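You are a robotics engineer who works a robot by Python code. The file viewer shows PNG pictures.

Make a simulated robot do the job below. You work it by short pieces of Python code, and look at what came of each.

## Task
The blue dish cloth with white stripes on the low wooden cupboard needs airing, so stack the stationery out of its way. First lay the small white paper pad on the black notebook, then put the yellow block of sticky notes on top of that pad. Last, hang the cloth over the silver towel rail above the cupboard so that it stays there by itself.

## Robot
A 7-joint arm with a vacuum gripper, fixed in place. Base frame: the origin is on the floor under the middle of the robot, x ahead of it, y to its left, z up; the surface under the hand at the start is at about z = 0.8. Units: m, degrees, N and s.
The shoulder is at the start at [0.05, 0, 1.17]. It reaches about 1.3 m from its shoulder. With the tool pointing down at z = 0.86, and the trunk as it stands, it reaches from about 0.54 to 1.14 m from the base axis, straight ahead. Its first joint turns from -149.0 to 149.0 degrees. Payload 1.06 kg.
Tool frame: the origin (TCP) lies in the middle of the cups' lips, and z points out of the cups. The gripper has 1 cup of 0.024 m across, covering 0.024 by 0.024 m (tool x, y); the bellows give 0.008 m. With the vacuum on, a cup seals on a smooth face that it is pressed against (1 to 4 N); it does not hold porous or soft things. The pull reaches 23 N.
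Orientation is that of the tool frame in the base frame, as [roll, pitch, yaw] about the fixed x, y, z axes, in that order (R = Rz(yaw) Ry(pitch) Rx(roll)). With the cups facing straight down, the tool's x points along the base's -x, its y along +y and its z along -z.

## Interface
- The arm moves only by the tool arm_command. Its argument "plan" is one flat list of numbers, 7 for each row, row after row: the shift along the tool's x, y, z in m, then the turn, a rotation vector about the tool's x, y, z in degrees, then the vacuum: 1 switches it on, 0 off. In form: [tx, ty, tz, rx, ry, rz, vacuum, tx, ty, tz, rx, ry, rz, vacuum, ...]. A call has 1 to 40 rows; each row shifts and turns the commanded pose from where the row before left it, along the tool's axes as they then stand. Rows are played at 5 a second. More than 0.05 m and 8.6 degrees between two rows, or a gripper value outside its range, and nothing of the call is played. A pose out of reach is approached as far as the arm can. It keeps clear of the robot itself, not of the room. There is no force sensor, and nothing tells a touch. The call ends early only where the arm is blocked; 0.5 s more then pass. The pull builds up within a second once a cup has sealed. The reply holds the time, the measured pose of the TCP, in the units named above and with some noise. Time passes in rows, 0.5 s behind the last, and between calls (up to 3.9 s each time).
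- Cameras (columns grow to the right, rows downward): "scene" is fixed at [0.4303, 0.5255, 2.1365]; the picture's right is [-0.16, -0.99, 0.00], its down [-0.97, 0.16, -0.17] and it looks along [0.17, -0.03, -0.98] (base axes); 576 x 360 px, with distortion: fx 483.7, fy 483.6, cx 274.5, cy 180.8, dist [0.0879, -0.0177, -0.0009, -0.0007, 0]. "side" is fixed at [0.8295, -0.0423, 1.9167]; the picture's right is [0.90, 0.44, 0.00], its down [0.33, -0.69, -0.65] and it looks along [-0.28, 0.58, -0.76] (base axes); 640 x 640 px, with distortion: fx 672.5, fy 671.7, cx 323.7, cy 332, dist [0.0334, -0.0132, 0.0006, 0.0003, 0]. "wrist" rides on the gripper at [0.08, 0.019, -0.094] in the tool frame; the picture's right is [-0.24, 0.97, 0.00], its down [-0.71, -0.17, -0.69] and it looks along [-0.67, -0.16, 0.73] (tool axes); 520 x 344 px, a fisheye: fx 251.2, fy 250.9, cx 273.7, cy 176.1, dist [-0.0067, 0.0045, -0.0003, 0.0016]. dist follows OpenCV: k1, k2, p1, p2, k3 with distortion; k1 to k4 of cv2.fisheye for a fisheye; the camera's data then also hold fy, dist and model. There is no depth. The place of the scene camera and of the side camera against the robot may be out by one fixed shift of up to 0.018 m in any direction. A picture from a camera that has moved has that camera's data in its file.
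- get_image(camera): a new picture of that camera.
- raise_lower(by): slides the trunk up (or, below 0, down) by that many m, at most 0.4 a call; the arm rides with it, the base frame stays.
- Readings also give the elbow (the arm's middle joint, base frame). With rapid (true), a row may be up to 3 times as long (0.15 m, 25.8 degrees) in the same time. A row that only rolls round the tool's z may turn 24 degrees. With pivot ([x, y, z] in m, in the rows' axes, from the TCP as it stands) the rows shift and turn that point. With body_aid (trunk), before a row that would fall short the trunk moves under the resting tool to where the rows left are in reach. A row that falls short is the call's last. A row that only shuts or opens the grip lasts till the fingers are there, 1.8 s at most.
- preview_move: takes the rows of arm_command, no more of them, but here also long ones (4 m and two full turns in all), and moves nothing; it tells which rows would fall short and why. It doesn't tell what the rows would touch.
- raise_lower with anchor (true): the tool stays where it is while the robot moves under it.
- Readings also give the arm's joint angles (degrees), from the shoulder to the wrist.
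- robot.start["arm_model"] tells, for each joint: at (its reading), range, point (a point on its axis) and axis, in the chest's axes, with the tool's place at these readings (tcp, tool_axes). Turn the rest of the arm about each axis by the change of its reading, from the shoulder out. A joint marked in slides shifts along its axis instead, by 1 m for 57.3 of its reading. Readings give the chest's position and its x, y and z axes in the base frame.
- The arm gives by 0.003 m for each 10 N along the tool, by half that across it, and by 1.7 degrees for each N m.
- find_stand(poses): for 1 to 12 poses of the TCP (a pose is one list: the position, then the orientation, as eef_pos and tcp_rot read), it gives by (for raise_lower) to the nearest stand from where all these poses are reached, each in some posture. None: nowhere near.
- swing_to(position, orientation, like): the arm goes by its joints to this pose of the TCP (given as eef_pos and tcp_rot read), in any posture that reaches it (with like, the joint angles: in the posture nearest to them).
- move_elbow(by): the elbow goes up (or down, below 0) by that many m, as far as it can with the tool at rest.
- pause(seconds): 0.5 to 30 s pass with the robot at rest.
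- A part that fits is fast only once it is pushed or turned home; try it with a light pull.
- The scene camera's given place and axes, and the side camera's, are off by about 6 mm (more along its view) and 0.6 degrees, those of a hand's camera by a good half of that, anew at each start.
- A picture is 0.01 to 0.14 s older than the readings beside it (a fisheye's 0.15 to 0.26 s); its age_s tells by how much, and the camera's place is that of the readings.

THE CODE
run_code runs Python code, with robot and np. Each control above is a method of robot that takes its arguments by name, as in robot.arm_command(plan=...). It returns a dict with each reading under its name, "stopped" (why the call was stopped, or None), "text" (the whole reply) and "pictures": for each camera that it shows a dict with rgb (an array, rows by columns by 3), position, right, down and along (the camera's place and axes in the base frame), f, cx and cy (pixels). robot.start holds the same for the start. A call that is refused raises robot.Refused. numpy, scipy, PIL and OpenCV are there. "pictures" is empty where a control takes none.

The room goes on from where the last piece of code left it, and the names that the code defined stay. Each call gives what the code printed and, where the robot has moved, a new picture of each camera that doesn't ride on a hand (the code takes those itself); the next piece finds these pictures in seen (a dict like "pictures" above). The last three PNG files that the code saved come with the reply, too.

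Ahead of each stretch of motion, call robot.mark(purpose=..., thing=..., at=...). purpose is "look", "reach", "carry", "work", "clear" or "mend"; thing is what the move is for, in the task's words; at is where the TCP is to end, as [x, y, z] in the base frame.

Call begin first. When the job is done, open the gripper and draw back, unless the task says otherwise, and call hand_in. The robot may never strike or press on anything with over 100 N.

Request:
begin()

```text
The code runs in /workdir/runs/start0.
t: 0.0
eef_pos: [0.6062, 0.7189, 1.413]
tcp_rot: [179.6, 0.2, -179.9]
joint angles: [-52.3, 115.6, 14.2, 16.0, 0.0, -115.2, 52.3]
elbow: [0.5528, 0.6476, 1.5601]
trunk travel left (down, up): [-0.665, 0.045]
chest position: [0.0001, -0.0005, 1.1695]
chest axes: [[1.0, -0.0002, 0.0], [0.0002, 1.0, -0.0002], [0.0, 0.0002, 1.0]]
at 0 s; pictures: scene, side
```

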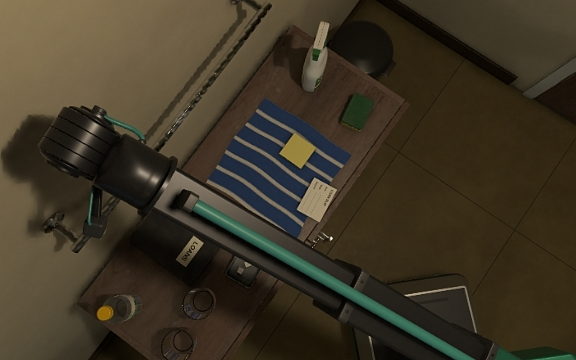

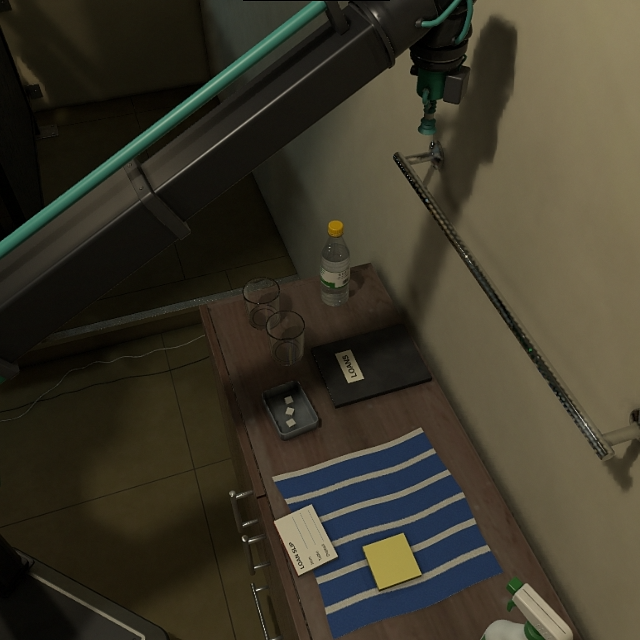

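```python
import numpy as np, cv2
from PIL import Image
s=robot.start
for k,v in s.items():
    if k!='pictures': print(k,v)
for k,p in s['pictures'].items():
    print(k,{a:b for a,b in p.items() if a!='rgb'})
w=robot.get_image(camera='wrist')
print(w['text'])
pw=w['pictures']['wrist']
print({a:b for a,b in pw.items() if a!='rgb'})
def up(p,name,k=2,box=None,gain=1.0):
    im=p['rgb']
    if box: im=im[box[1]:box[3],box[0]:box[2]]
    im=cv2.resize(im,None,fx=k,fy=k,interpolation=cv2.INTER_CUBIC)
    im=(255*np.clip((im/255.)*gain,0,1)**0.75).astype(np.uint8)
    Image.fromarray(im).save(name)
up(pw,'w.png',2)
up(s['pictures']['scene'],'sc.png',3,(0,0,450,360))
up(s['pictures']['side'],'si.png',2)
```

```text
stopped None
text t: 0.0
eef_pos: [0.6062, 0.7189, 1.413]
tcp_rot: [179.6, 0.2, -179.9]
joint angles: [-52.3, 115.6, 14.2, 16.0, 0.0, -115.2, 52.3]
elbow: [0.5528, 0.6476, 1.5601]
trunk travel left (down, up): [-0.665, 0.045]
chest position: [0.0001, -0.0005, 1.1695]
chest axes: [[1.0, -0.0002, 0.0], [0.0002, 1.0, -0.0002], [0.0, 0.0002, 1.0]]
t 0.0
eef_pos [0.6062, 0.7189, 1.413]
tcp_rot [179.6, 0.2, -179.9]
joint angles [-52.3, 115.6, 14.2, 16.0, 0.0, -115.2, 52.3]
elbow [0.5528, 0.6476, 1.5601]
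trunk travel left (down, up) [-0.665, 0.045]
chest position [0.0001, -0.0005, 1.1695]
chest axes [[1.0, -0.0002, 0.0], [0.0002, 1.0, -0.0002], [0.0, 0.0002, 1.0]]
arm_model {'at': [-52.31, 115.64, 14.16, 15.98, 0.0, -115.17, 52.32], 'range': [[-147.0, 147.0], [38.0, 138.0], [0.0, 18.0], [0.0, 18.0], [-164.0, 164.0], [-115.0, 115.0], [-172.0, 172.0]], 'point': [[0.05, -0.0002, -0.1299], [0.05, -0.0002, 0.0001], [0.3847, 0.4329, 0.2628], [0.5494, 0.6461, 0.3922], [0.5494, 0.6461, 0.3922], [0.6046, 0.7174, 0.4354], [0.6049, 0.7178, 0.3704]], 'axis': [[0.0, 0.0002, -1.0], [0.7913, -0.6114, -0.0001], [0.5512, 0.7133, 0.4328], [0.5512, 0.7133, 0.4328], [0.5512, 0.7133, 0.4328], [0.7913, -0.6114, -0.0001], [0.005, 0.0067, -1.0]], 'slides': [False, False, True, True, False, False, False], 'tcp': [0.6055, 0.7187, 0.2424], 'tool_axes': [[-1.0, 0.0003, -0.005], [0.0002, 1.0, 0.0067], [0.005, 0.0067, -1.0]]}
scene {'position': array([0.4303, 0.5255, 2.1365]), 'right': array([-0.1635, -0.9865,  0.    ]), 'down': array([-0.9717,  0.161 , -0.173 ]), 'along': array([ 0.1707, -0.0283, -0.9849]), 'f': 483.7, 'cx': 274.5, 'cy': 180.8, 'fy': 483.6, 'dist': array([ 0.0879, -0.0177, -0.0009, -0.0007,  0.    ]), 'model': 'radial', 'age_s': 0.025}
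wrist {'position': array([0.5251, 0.7371, 1.5057]), 'right': array([0.235 , 0.9719, 0.007 ]), 'down': array([ 0.7046, -0.1754,  0.6875]), 'along': array([ 0.6695, -0.1566, -0.7261]), 'f': 251.2, 'cx': 273.7, 'cy': 176.1, 'fy': 250.9, 'dist': array([-0.0067,  0.0045, -0.0003,  0.0016]), 'model': 'fisheye', 'age_s': 0.231}
side {'position': array([ 0.8295, -0.0423,  1.9167]), 'right': array([0.8986, 0.4388, 0.    ]), 'down': array([ 0.3345, -0.685 , -0.6472]), 'along': array([-0.284 ,  0.5816, -0.7623]), 'f': 672.5, 'cx': 323.7, 'cy': 332.0, 'fy': 671.7, 'dist': array([ 0.0334, -0.0132,  0.0006,  0.0003,  0.    ]), 'model': 'radial', 'age_s': 0.029}
taken
{'position': array([0.5251, 0.7371, 1.5057]), 'right': array([0.235 , 0.9719, 0.007 ]), 'down': array([ 0.7046, -0.1754,  0.6875]), 'along': array([ 0.6695, -0.1566, -0.7261]), 'f': 251.2, 'cx': 273.7, 'cy': 176.1, 'fy': 250.9, 'dist': array([-0.0067,  0.0045, -0.0003,  0.0016]), 'model': 'fisheye', 'age_s': 0.231}
at 0 s; pictures: w.png, sc.png, si.png
```

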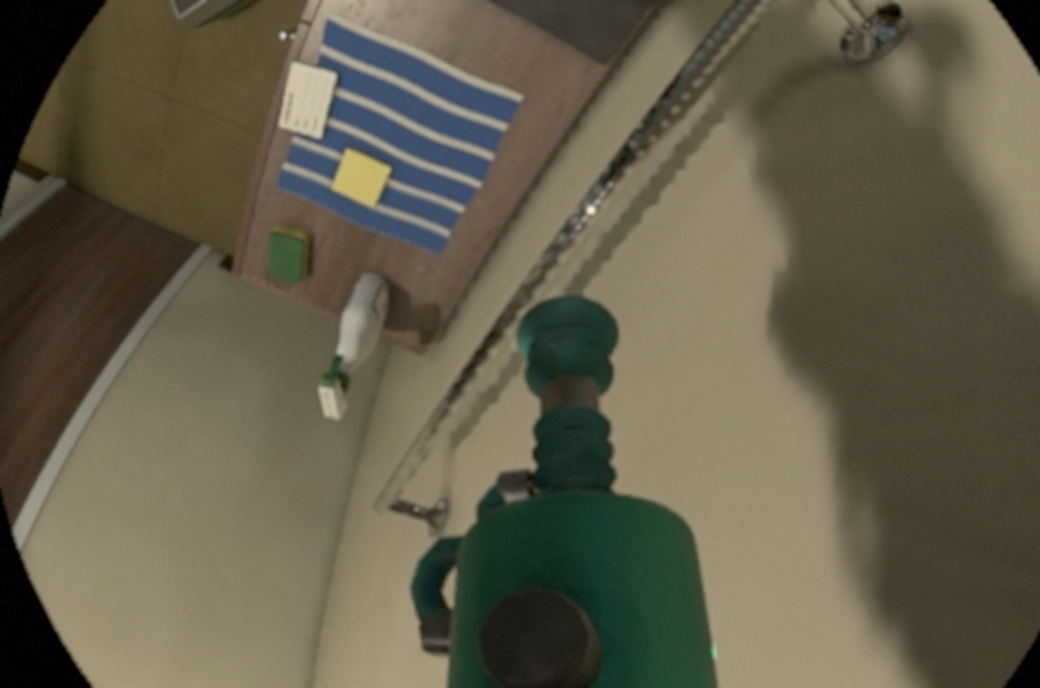

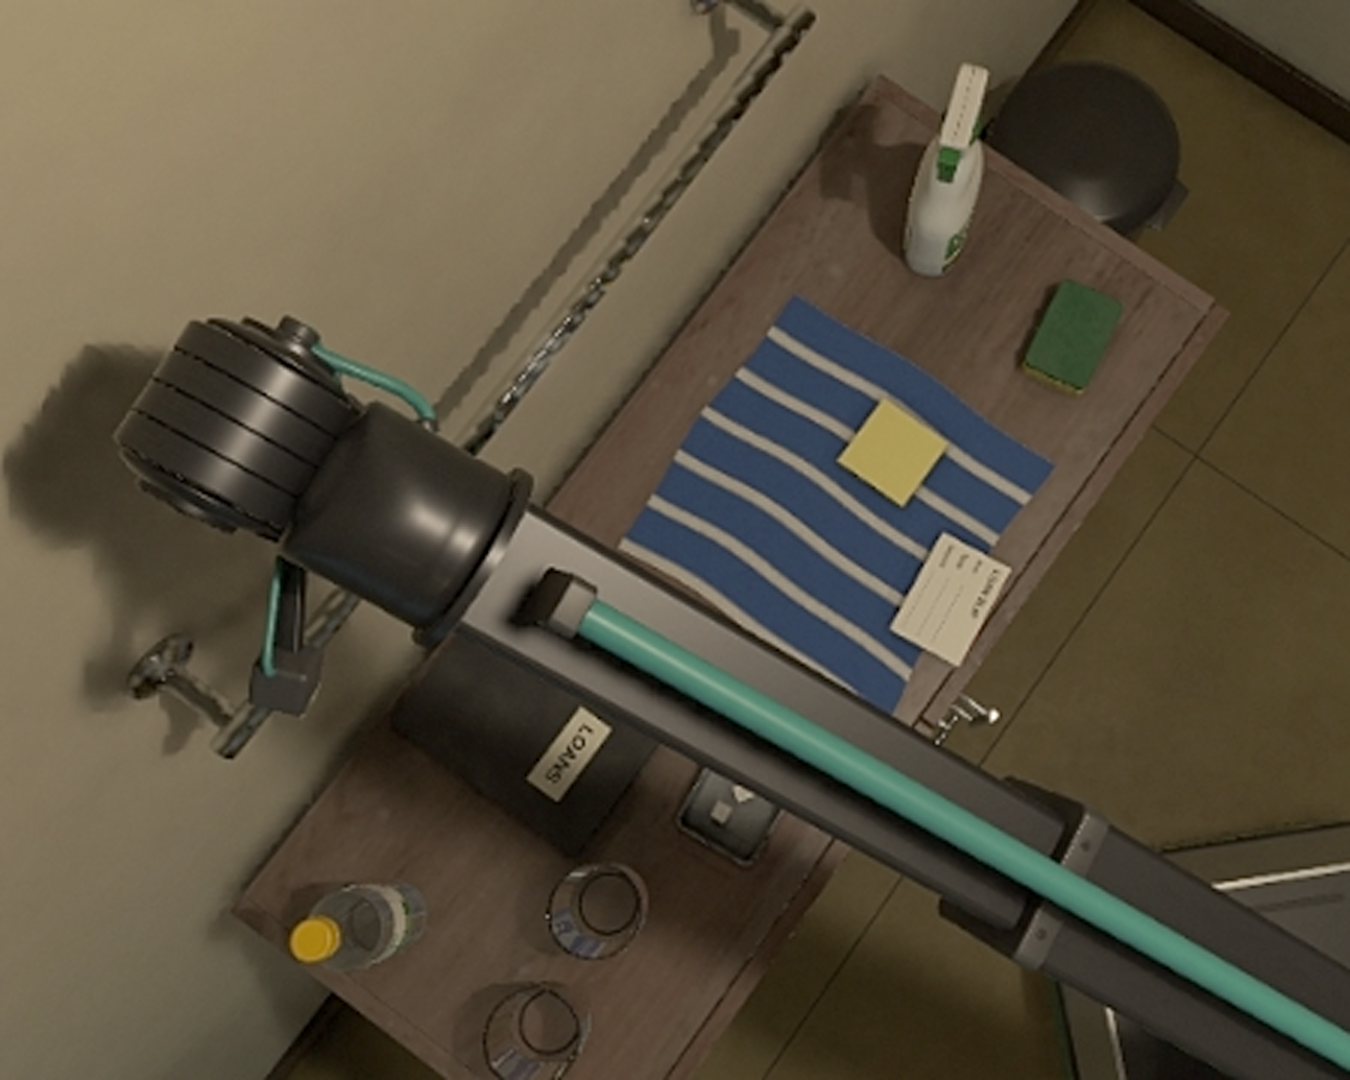

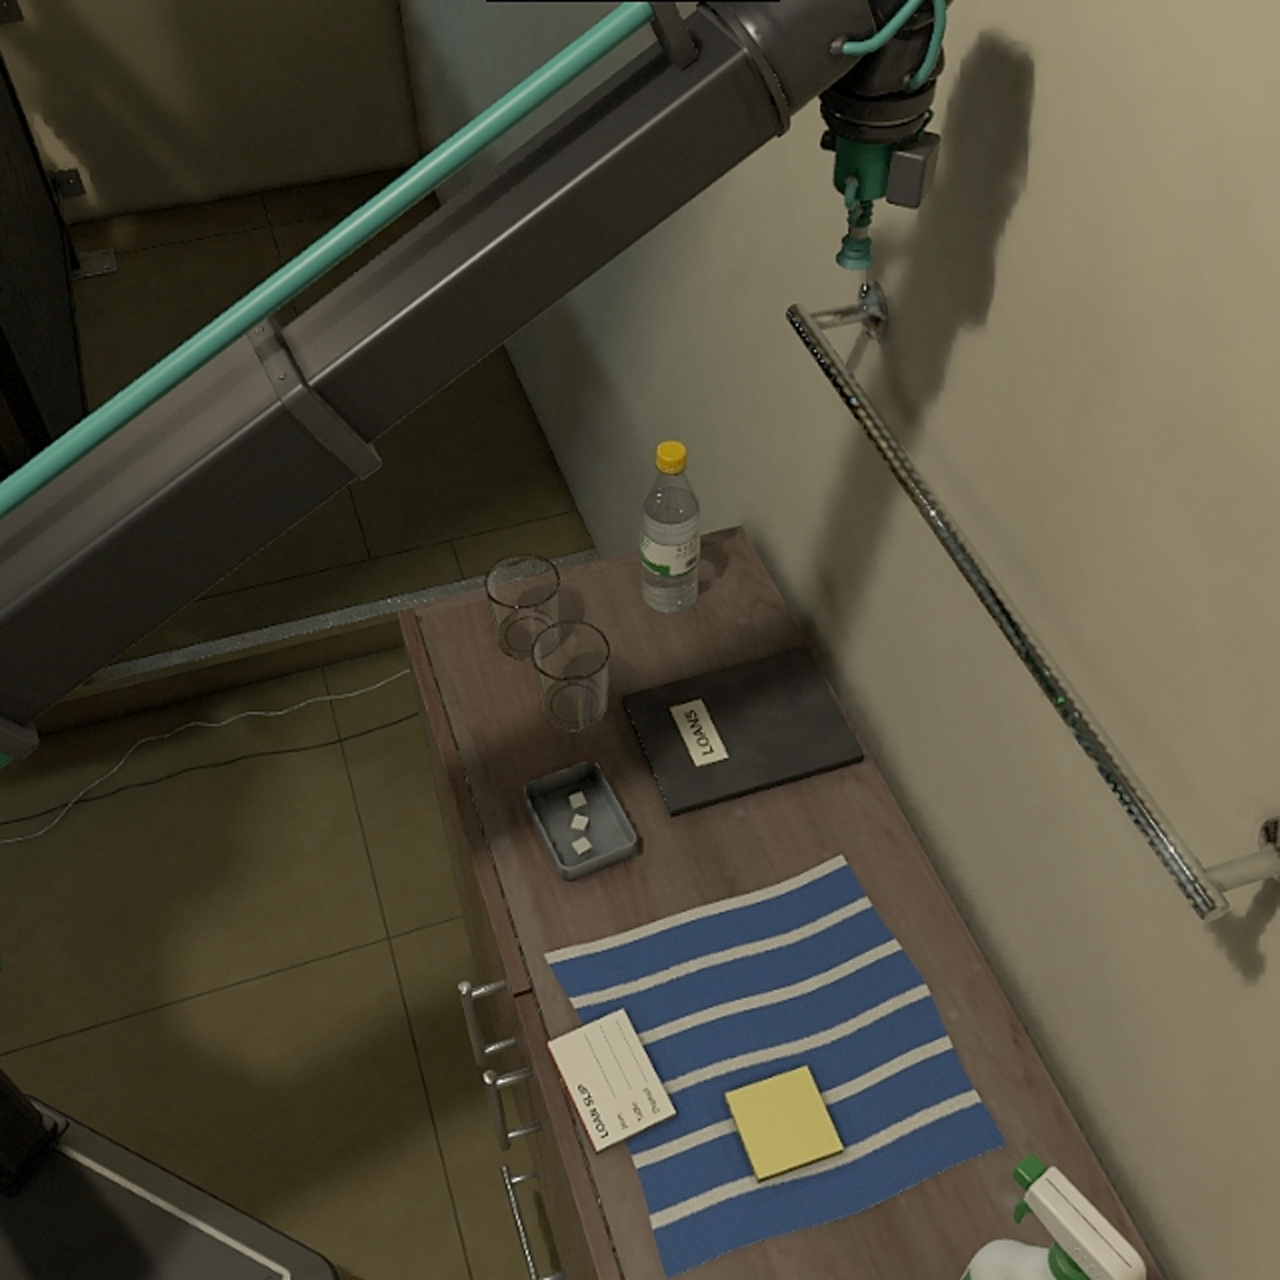

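```python
from scipy.spatial.transform import Rotation as Rot
from scipy.optimize import least_squares
def Kof(p): return np.array([[p['f'],0,p['cx']],[0,p.get('fy',p['f']),p['cy']],[0,0,1.]])
def Rof(p): return np.array([p['right'],p['down'],p['along']]).T
def ray(p,uv):
    uv=np.array(uv,float).reshape(-1,1,2)
    if p['model']=='fisheye': n=cv2.fisheye.undistortPoints(uv,Kof(p),np.array(p['dist']))
    else: n=cv2.undistortPoints(uv,Kof(p),np.array(p['dist']))
    n=n.reshape(-1,2); d=np.c_[n,np.ones(len(n))]@Rof(p).T
    d/=np.linalg.norm(d,axis=1)[:,None]
    return d[0] if len(d)==1 else d
def proj(p,X):
    X=np.array(X,float).reshape(-1,3); c=(X-p['position'])@Rof(p)
    if p['model']=='fisheye':
        r=np.hypot(c[:,0],c[:,1]); th=np.arctan2(r,c[:,2]); k=p['dist']
        td=th*(1+k[0]*th**2+k[1]*th**4+k[2]*th**6+k[3]*th**8)
        u=np.c_[p['f']*td*c[:,0]/r+p['cx'],p['fy']*td*c[:,1]/r+p['cy']]
    else:
        u=cv2.projectPoints(c,np.zeros(3),np.zeros(3),Kof(p),np.array(p['dist']))[0].reshape(-1,2)
    return u[0] if len(u)==1 else u
def onz(p,uv,z):
    d=ray(p,uv); o=p['position']
    if d.ndim==1: return o+d*(z-o[2])/d[2]
    return o+d*((z-o[2])/d[:,2])[:,None]
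def tri(obs):
    A=np.zeros((3,3));b=np.zeros(3)
    for p,uv in obs:
        d=ray(p,uv);M=np.eye(3)-np.outer(d,d);A+=M;b+=M@p['position']
    X=np.linalg.solve(A,b)
    return X,[np.round(proj(p,X)-uv,1).tolist() for p,uv in obs]
def avg(cam,n=6):
    ps=[robot.get_image(camera=cam)['pictures'][cam] for i in range(n)]
    p=dict(ps[-1]); p['rgb']=np.mean([q['rgb'].astype(float) for q in ps],0).round().astype(np.uint8)
    for k in ['position','right','down','along']: p[k]=np.mean([q[k] for q in ps],0)
    return p
def zoom(p,name,box,k=6,gain=1.2,pts=None,step=10):
    im=p['rgb'][box[1]:box[3],box[0]:box[2]]
    im=cv2.resize(im,None,fx=k,fy=k,interpolation=cv2.INTER_CUBIC)
    im=np.ascontiguousarray((255*np.clip((im/255.)*gain,0,1)**0.75).astype(np.uint8))
    for u in range((box[0]//step+1)*step,box[2],step):
        x=int((u-box[0]+.5)*k); cv2.line(im,(x,0),(x,8),(255,255,0),1)
        if u%(2*step)==0: cv2.putText(im,str(u),(x-14,22),0,0.45,(255,255,0),1)
    for v in range((box[1]//step+1)*step,box[3],step):
        y=int((v-box[1]+.5)*k); cv2.line(im,(0,y),(8,y),(255,255,0),1)
        if v%(2*step)==0: cv2.putText(im,str(v),(10,y+5),0,0.45,(255,255,0),1)
    if pts is not None:
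        for u,v in np.array(pts).reshape(-1,2):
            cv2.drawMarker(im,(int((u-box[0]+.5)*k),int((v-box[1]+.5)*k)),(255,0,0),cv2.MARKER_CROSS,10,1)
    Image.fromarray(im).save(name)
SC0=avg('scene');SI0=avg('side');W0=avg('wrist')
zoom(SC0,'a.png',(190,80,380,260),6)
zoom(SI0,'b.png',(255,410,515,640),5)
zoom(W0,'c.png',(110,0,320,180),6)
```

```text
at 0 s; pictures: a.png, b.png, c.png
```

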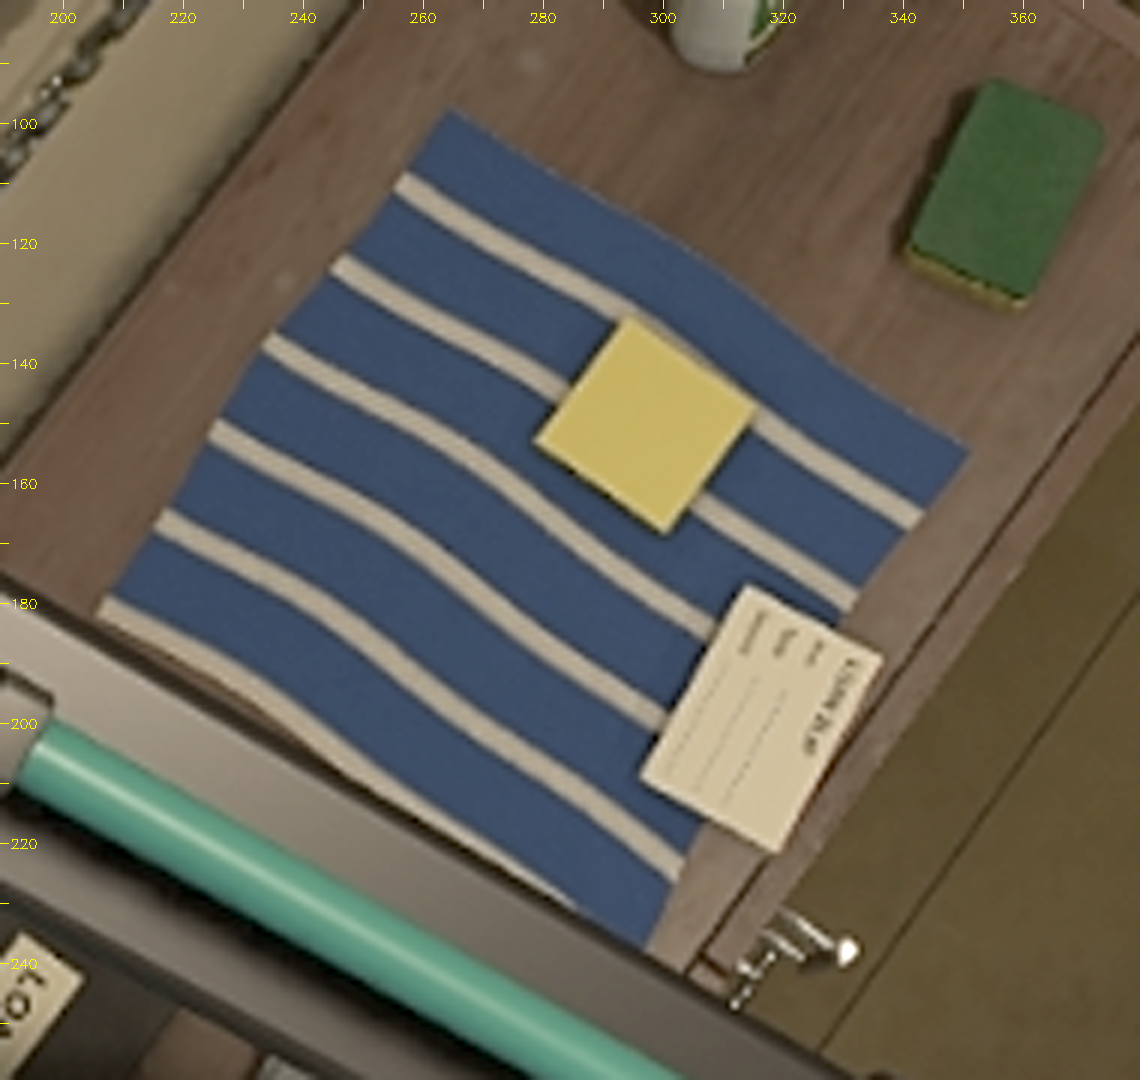

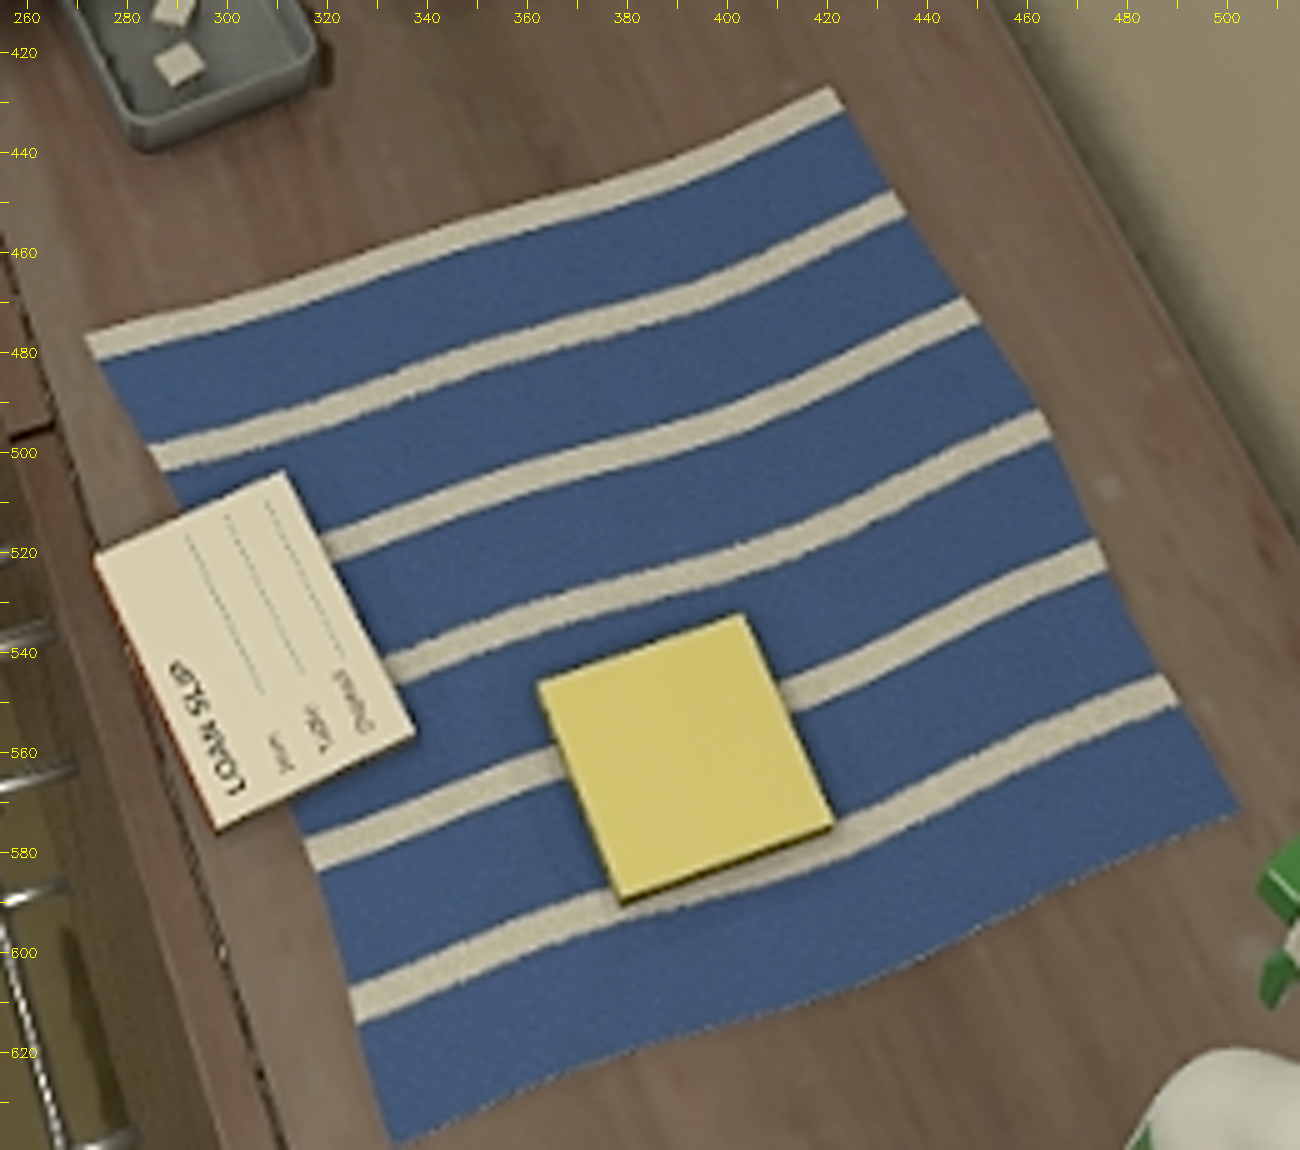

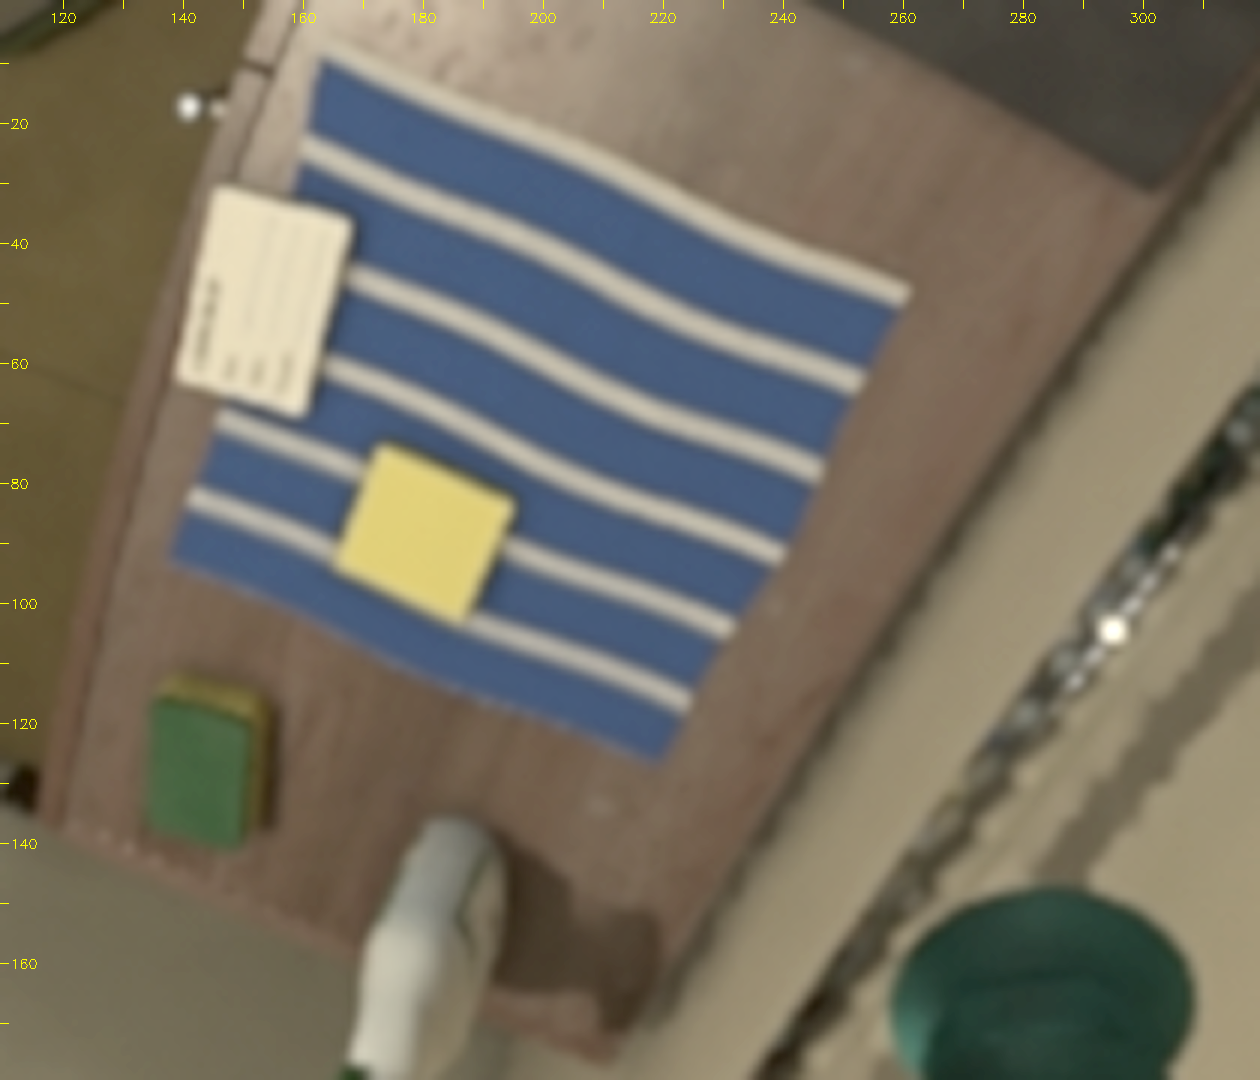

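```python
def Z(box,k): return lambda x,y: np.array([box[0]+x/k-.5,box[1]+y/k-.5])
a=Z((190,80),6);b=Z((255,410),5);c=Z((110,0),6)
F={
'pad0':(a(747,584),b(417,733),c(305,419)),
'pad1':(a(884,657),b(218,830),c(174,380)),
'pad2':(a(778,854),b(95,557),c(216,184)),
'pad3':(a(639,776),b(284,470),c(355,219)),
'y0':(a(626,314),b(835,823),c(463,628)),
'y1':(a(757,407),b(621,901),c(331,567)),
'y2':(a(666,534),b(537,684),c(381,440)),
'y3':(a(533,440),b(743,613),c(517,503)),
'c0':(a(449,107),b(1243,809),c(661,765)),
'c1':(a(970,452),b(396,1146),c(168,559)),
'c3':(a(94,614),b(832,86),c(913,288)),
}
for k,(u,v,w_) in F.items():
    print(k,np.round(tri([(SC0,u),(SI0,v)])[0],4),np.round(tri([(SC0,u),(W0,w_)])[0],4),np.round(tri([(W0,w_),(SI0,v)])[0],4),[np.round(x,4) if i==0 else x for i,x in enumerate(tri([(SC0,u),(SI0,v),(W0,w_)]))])
zoom(SC0,'a.png',(30,190,290,360),5,gain=1.8)
zoom(SI0,'b.png',(190,210,460,450),5,gain=1.8)
zoom(SI0,'c.png',(380,60,640,490),3,gain=1.3)
```

```text
pad0 [0.6542 0.3747 0.797 ] [0.6481 0.3811 0.8468] [0.6555 0.3658 0.8178] [array([0.6543, 0.3702, 0.8159]), [[2.5, -1.1], [-0.1, -2.3], [1.5, -0.8]]]
pad1 [0.6092 0.317  0.7953] [0.6034 0.3271 0.8517] [0.6095 0.3074 0.8188] [array([0.6089, 0.3127, 0.8173]), [[3.2, -0.8], [-0.3, -3.0], [2.0, -0.4]]]
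pad2 [0.5265 0.3825 0.7972] [0.5244 0.3896 0.8501] [0.5269 0.373  0.8168] [array([0.5268, 0.3778, 0.8159]), [[3.0, -0.4], [-0.4, -2.5], [2.1, -0.1]]]
pad3 [0.5721 0.4398 0.8002] [0.5686 0.444  0.8447] [0.5716 0.4315 0.8145] [array([0.5718, 0.4354, 0.814 ]), [[2.4, -0.1], [-0.0, -1.8], [1.7, 0.0]]]
y0 [0.7923 0.4085 0.7971] [0.7789 0.4139 0.8513] [0.7916 0.3984 0.8196] [array([0.7904, 0.4031, 0.8175]), [[2.6, -1.2], [0.0, -2.4], [1.4, -0.9]]]
y1 [0.7381 0.3546 0.7939] [0.7249 0.3628 0.8536] [0.7368 0.3438 0.8191] [array([0.7358, 0.3492, 0.8171]), [[3.1, -1.1], [-0.8, -2.9], [2.0, -0.5]]]
y2 [0.684  0.4081 0.7973] [0.6747 0.413  0.8457] [0.6827 0.399  0.8153] [array([0.6823, 0.4032, 0.8141]), [[2.5, -0.5], [-0.8, -2.1], [1.9, -0.1]]]
y3 [0.7383 0.4623 0.7989] [0.7277 0.4652 0.8459] [0.7371 0.4531 0.8157] [array([0.7367, 0.4571, 0.8143]), [[2.4, -0.6], [-0.2, -1.8], [1.6, -0.3]]]
c0 [0.9118 0.4757 0.7893] [0.8944 0.4768 0.8348] [0.9094 0.4664 0.8079] [array([0.9084, 0.4702, 0.8058]), [[1.9, -1.2], [-1.0, -1.7], [1.3, -0.5]]]
c1 [0.7025 0.2568 0.7817] [0.6911 0.2695 0.8419] [0.7016 0.2477 0.8094] [array([0.7005, 0.2531, 0.8073]), [[3.2, -1.2], [-1.2, -3.5], [2.0, -0.5]]]
c3 [0.69   0.6785 0.7968] [0.6797 0.6731 0.8485] [0.6889 0.6695 0.8081] [array([0.6891, 0.6729, 0.8065]), [[1.9, -0.2], [-0.1, -0.8], [1.6, 0.0]]]
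at 0 s; pictures: a.png, b.png, c.png
```

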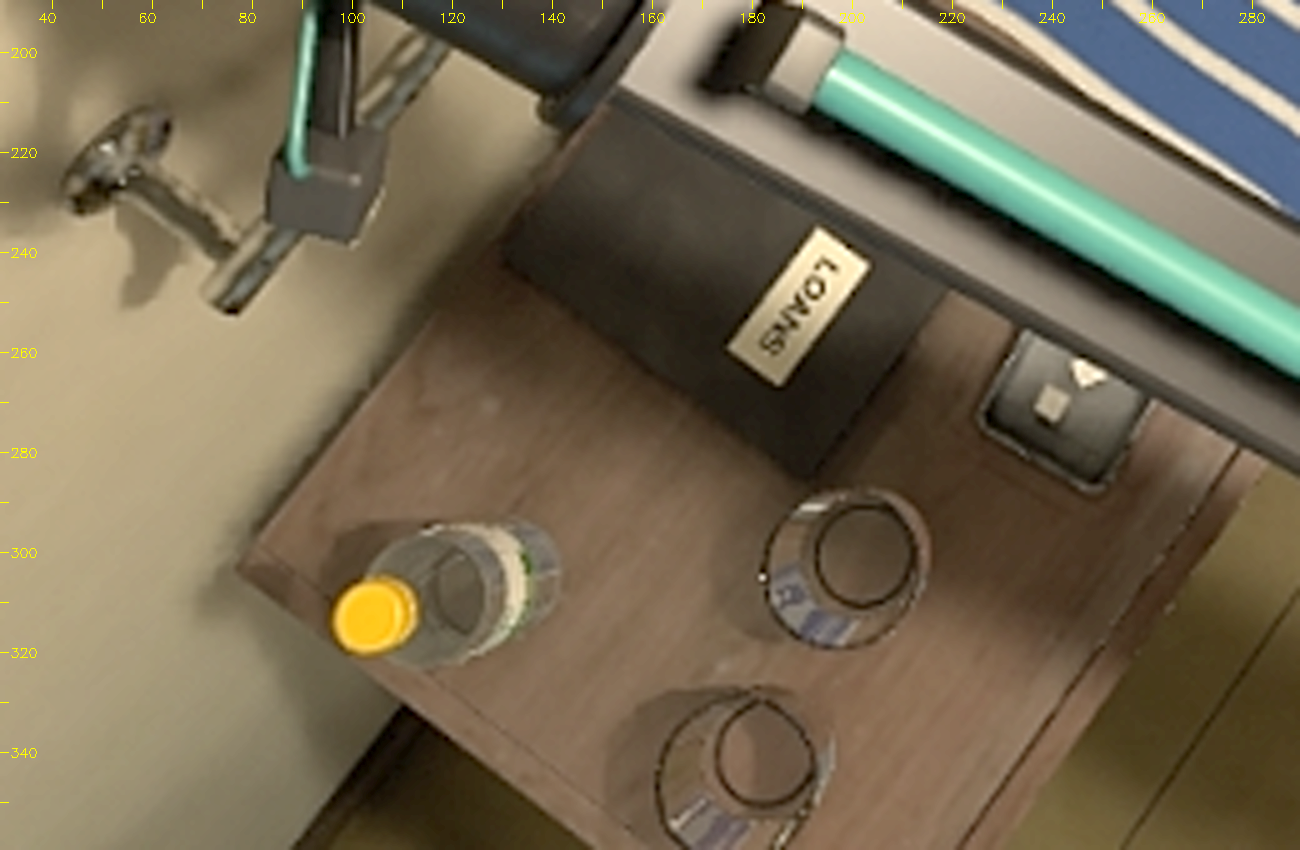

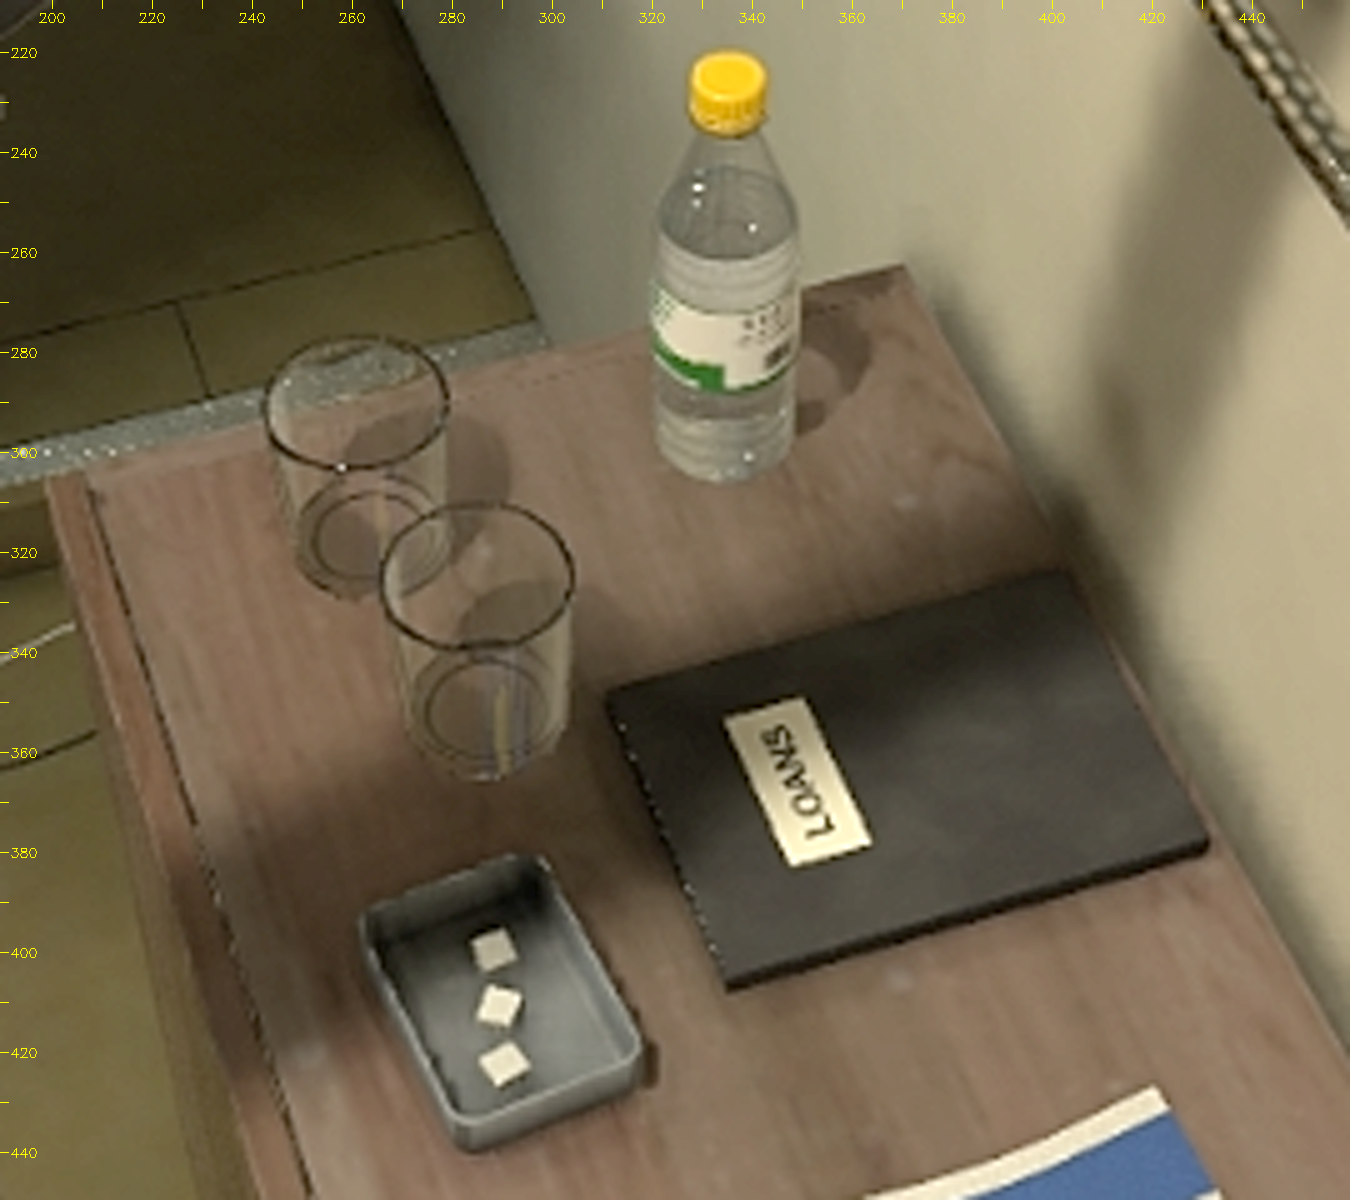

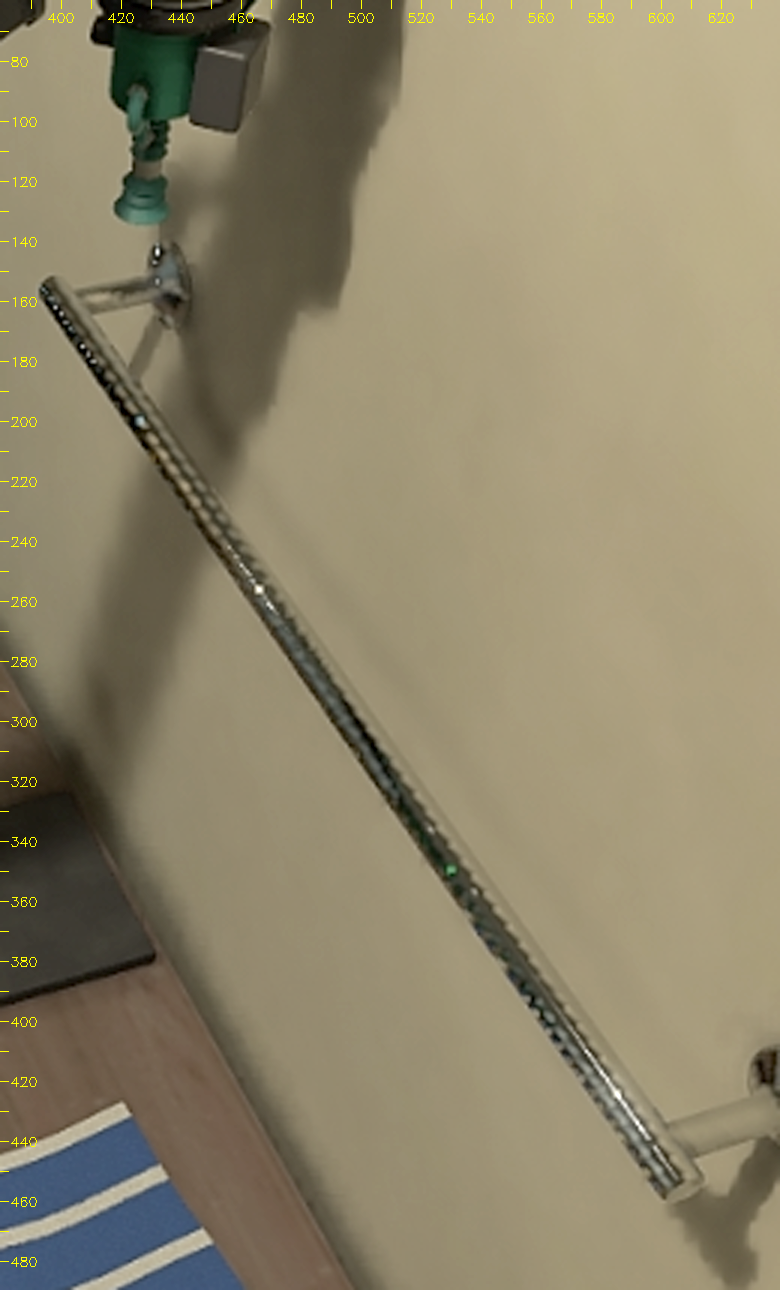

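```python
a=Z((30,190),5);b=Z((190,210),5);c=Z((380,60),3); a3=Z((0,0),3)
G={
'lab0':(a(819,226),b(873,844)),
'lab1':(a(871,263),b(793,867)),
'lab2':(a(779,387),b(724,716)),
'lab3':(a(727,347),b(804,696)),
'nb_far':(a(497,255),b(1067,568)),
'nb_near':(a(807,480),b(604,693)),
'cup_corner':(a(235,570),b(905,263)),
'cap':(a(370,617),b(729,76)),
'rail0':(a(220,303),c(51,285)),
'rail1':(a3(805,14),c(686,1190)),
'mount0':(a(118,160),c(170,282)),
'glass1':(a(846,568),b(478,575)),
}
for k,(u,v) in G.items():
    X,e=tri([(SC0,u),(SI0,v)]);print(k,np.round(X,4),e)
print('tcp in side',proj(SI0,s['eef_pos']),c(141,209))
print('tcp in wrist',proj(W0,s['eef_pos']))
for nm,uv in dict(nb0=b(1067,568),nb1=b(604,693),nb2=b(727,984),nb3=b(1209,842)).items(): print(nm,onz(SI0,uv,0.805).round(4))
for nm,uv in dict(bl=b(905,263),fl=b(46,478)).items(): print(nm,onz(SI0,uv,0.79).round(4))
for nm,uv in dict(br=a3(880,75),fr=a3(1230,314),spray=a3(930,250),sponge=a3(1072,335)).items(): print(nm,onz(SC0,uv,0.79).round(4))
```

```text
lab0 [0.5474 0.7285 0.8098] [[0.6, 0.6], [1.1, -0.2]]
lab1 [0.5229 0.7034 0.81  ] [[0.6, 0.6], [1.1, -0.2]]
lab2 [0.4654 0.76   0.8129] [[0.7, 0.7], [1.2, -0.2]]
lab3 [0.491  0.7848 0.8127] [[0.7, 0.7], [1.2, -0.3]]
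nb_far [0.562  0.9015 0.8099] [[0.2, 0.2], [0.4, -0.1]]
nb_near [0.4141 0.7516 0.81  ] [[0.9, 0.9], [1.6, -0.3]]
cup_corner [0.421  1.0529 0.8045] [[0.6, 0.6], [0.9, -0.2]]
cap [0.3918 0.9127 1.0173] [[0.7, 0.7], [1.1, -0.2]]
rail0 [0.5182 0.8759 1.2462] [[0.3, 0.3], [0.4, -0.1]]
rail1 [0.9477 0.4547 1.2301] [[-0.7, -1.3], [-2.5, 0.5]]
mount0 [0.5763 0.9075 1.2457] [[-0.0, -0.1], [-0.1, 0.0]]
glass1 [0.3706 0.7247 0.8917] [[0.6, 0.6], [1.0, -0.2]]
tcp in side [424.81906403 127.51517179] [426.5        129.16666667]
tcp in wrist [275.15490992 169.25574801]
nb0 [0.5601 0.9051 0.805 ]
nb1 [0.4095 0.753  0.805 ]
nb2 [0.5201 0.6419 0.805 ]
nb3 [0.6674 0.7917 0.805 ]
bl [0.414  1.0656 0.79  ]
fl [0.1192 0.7648 0.79  ]
br [1.1192 0.3561 0.79  ]
fr [0.8212 0.0663 0.79  ]
spray [0.9333 0.3386 0.79  ]
sponge [0.8261 0.2189 0.79  ]
at 0 s; pictures: none, as the robot has not moved
```

```python
from scipy.spatial.transform import Slerp
from scipy.interpolate import CubicSpline
def RR(rpy): return Rot.from_euler('xyz',rpy,degrees=True)
def down(yaw=0): return Rot.from_euler('z',yaw,degrees=True)*RR([180,0,180])
CMD={'p':np.array(s['eef_pos']),'R':RR(s['tcp_rot'])}
def rows_from(poses,vac):
    p,R=CMD['p'].copy(),CMD['R'];out=[]
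    for i,(q,Q) in enumerate(poses):
        v=vac[i] if hasattr(vac,'__len__') else vac
        out+=list(R.inv().apply(q-p))+list((R.inv()*Q).as_rotvec(degrees=True))+[v]
        p,R=q,Q
    return [float(x) for x in out]
def path(pts,R1=None,vmax=0.04,acc=0.012,rmax=7,round_=0.04,p0=None,R0=None):
    p0=CMD['p'] if p0 is None else p0; R0=CMD['R'] if R0 is None else R0
    P=[np.array(p0,float)]+[np.array(q,float) for q in pts]
    D=[P[0]]
    for i in range(1,len(P)-1):
        d0=P[i]-P[i-1];d1=P[i+1]-P[i];l0=np.linalg.norm(d0);l1=np.linalg.norm(d1)
        r0=min(round_,l0*(0.5 if i>1 else 0.75));r1=min(round_,l1*(0.5 if i<len(P)-2 else 0.75))
        A=P[i]-d0/l0*r0;B=P[i]+d1/l1*r1
        for t in np.linspace(0,1,20): D.append((1-t)**2*A+2*t*(1-t)*P[i]+t*t*B)
    D.append(P[-1]);D=np.array(D)
    S=np.r_[0,np.cumsum(np.linalg.norm(np.diff(D,axis=0),axis=1))];L=S[-1]
    R1=R0 if R1 is None else R1
    ang=np.degrees((R0.inv()*R1).magnitude())
    for n in range(1,200):
        k=np.arange(n);v=np.minimum(np.minimum((k+.6)*acc,(n-k-.4)*acc),vmax)
        if v.sum()>=L and ang*v.max()/v.sum()<=rmax: break
    f=np.cumsum(v)/v.sum()
    sl=Slerp([0,1],Rot.concatenate([R0,R1]))
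    return [(np.array([np.interp(x*L,S,D[:,j]) for j in range(3)]),sl(min(1,x))) for x in f]
def play(poses,vac,**kw):
    r=robot.arm_command(plan=rows_from(poses,vac),**kw)
    CMD['p'],CMD['R']=poses[-1][0].copy(),poses[-1][1]
    print(r['text']);print('stopped',r['stopped'],'cmd',CMD['p'].round(4),'err mm',((np.array(r['eef_pos'])-CMD['p'])*1000).round(1))
    return r
def prev(poses,vac=0):
    print(len(poses),robot.preview_move(plan=rows_from(poses,vac))['text'])
ps=path([[0.595,0.43,1.10],[0.590,0.377,0.91]],down(0),round_=0.2,vmax=0.045)
prev(ps)
robot.mark(purpose='reach',thing='small white paper pad',at=[0.590,0.377,0.81])
r=play(ps,0)
W1=avg('wrist');print(W1['position'])
zoom(W1,'a.png',(0,0,520,344),3,gain=1.0,step=20)
```

```text
18 every row is in reach
t: 4.0
eef_pos: [0.5894, 0.3773, 0.9099]
tcp_rot: [-179.9, 0.2, -180.0]
joint angles: [-34.9, 84.1, 4.4, 6.0, -0.2, -84.0, 34.9]
elbow: [0.5092, 0.3219, 1.1108]
joints allow a turn about the tool's z of: [130.0, -200.0]
trunk travel left (down, up): [-0.665, 0.045]
chest position: [-0.0, -0.0006, 1.1695]
chest axes: [[1.0, 0.0, 0.0], [0.0, 1.0, -0.0001], [0.0, 0.0001, 1.0]]
stopped None cmd [0.59  0.377 0.91 ] err mm [-0.6  0.3 -0.1]
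[0.5098 0.3959 1.0031]
at 4 s; pictures: scene, side, a.png
```

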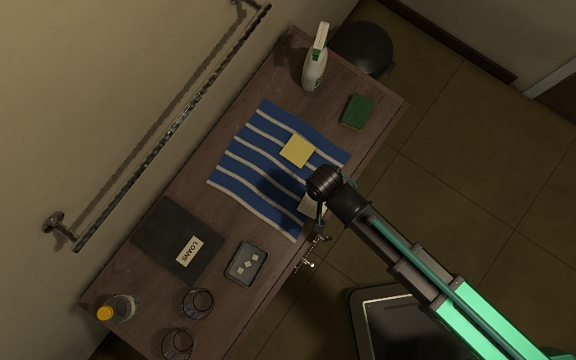

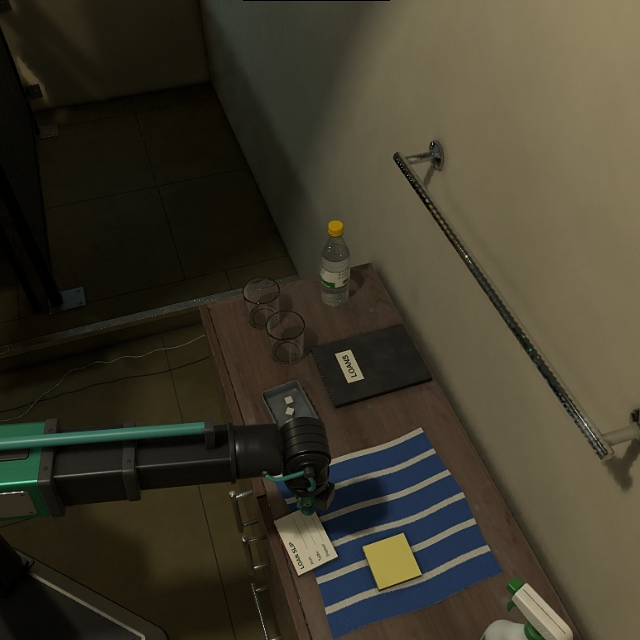

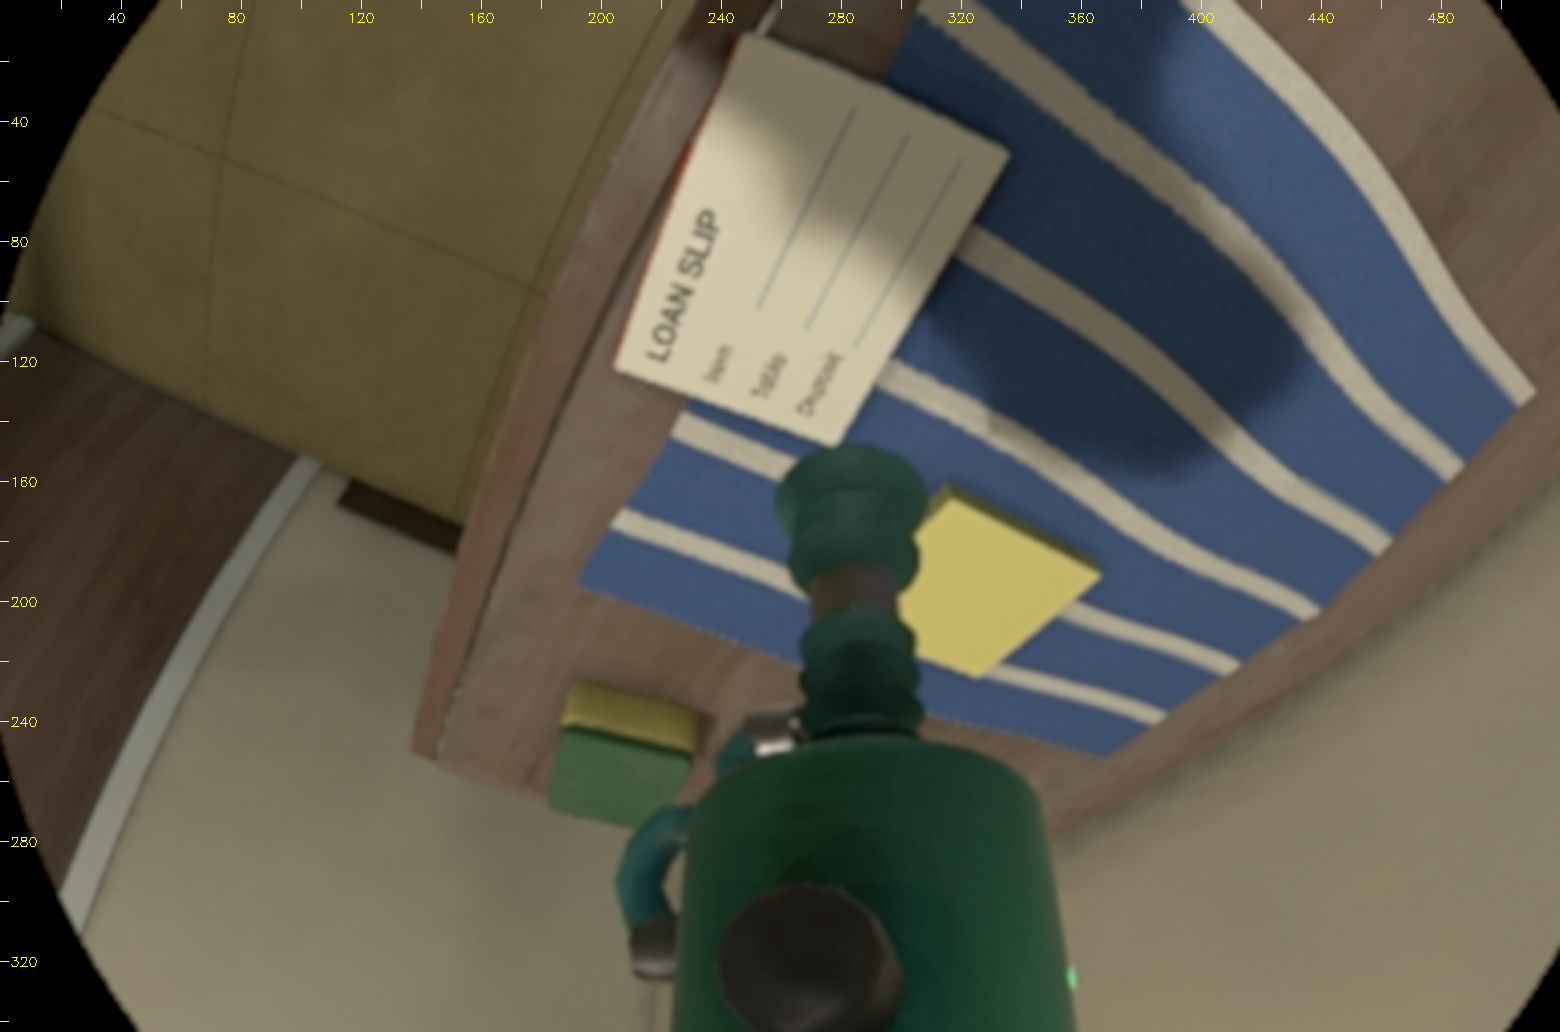

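```python
SC1=avg('scene');SI1=avg('side')
zoom(W1,'a.png',(180,0,380,240),5,gain=1.2)
zoom(SI1,'b.png',(265,465,345,545),12,gain=1.8)
zoom(SC1,'c.png',(110,170,340,310),6,gain=1.6)
print(proj(SI1,r['eef_pos']))
```

```text
[303.96056921 509.07541661]
at 4 s; pictures: a.png, b.png, c.png
```

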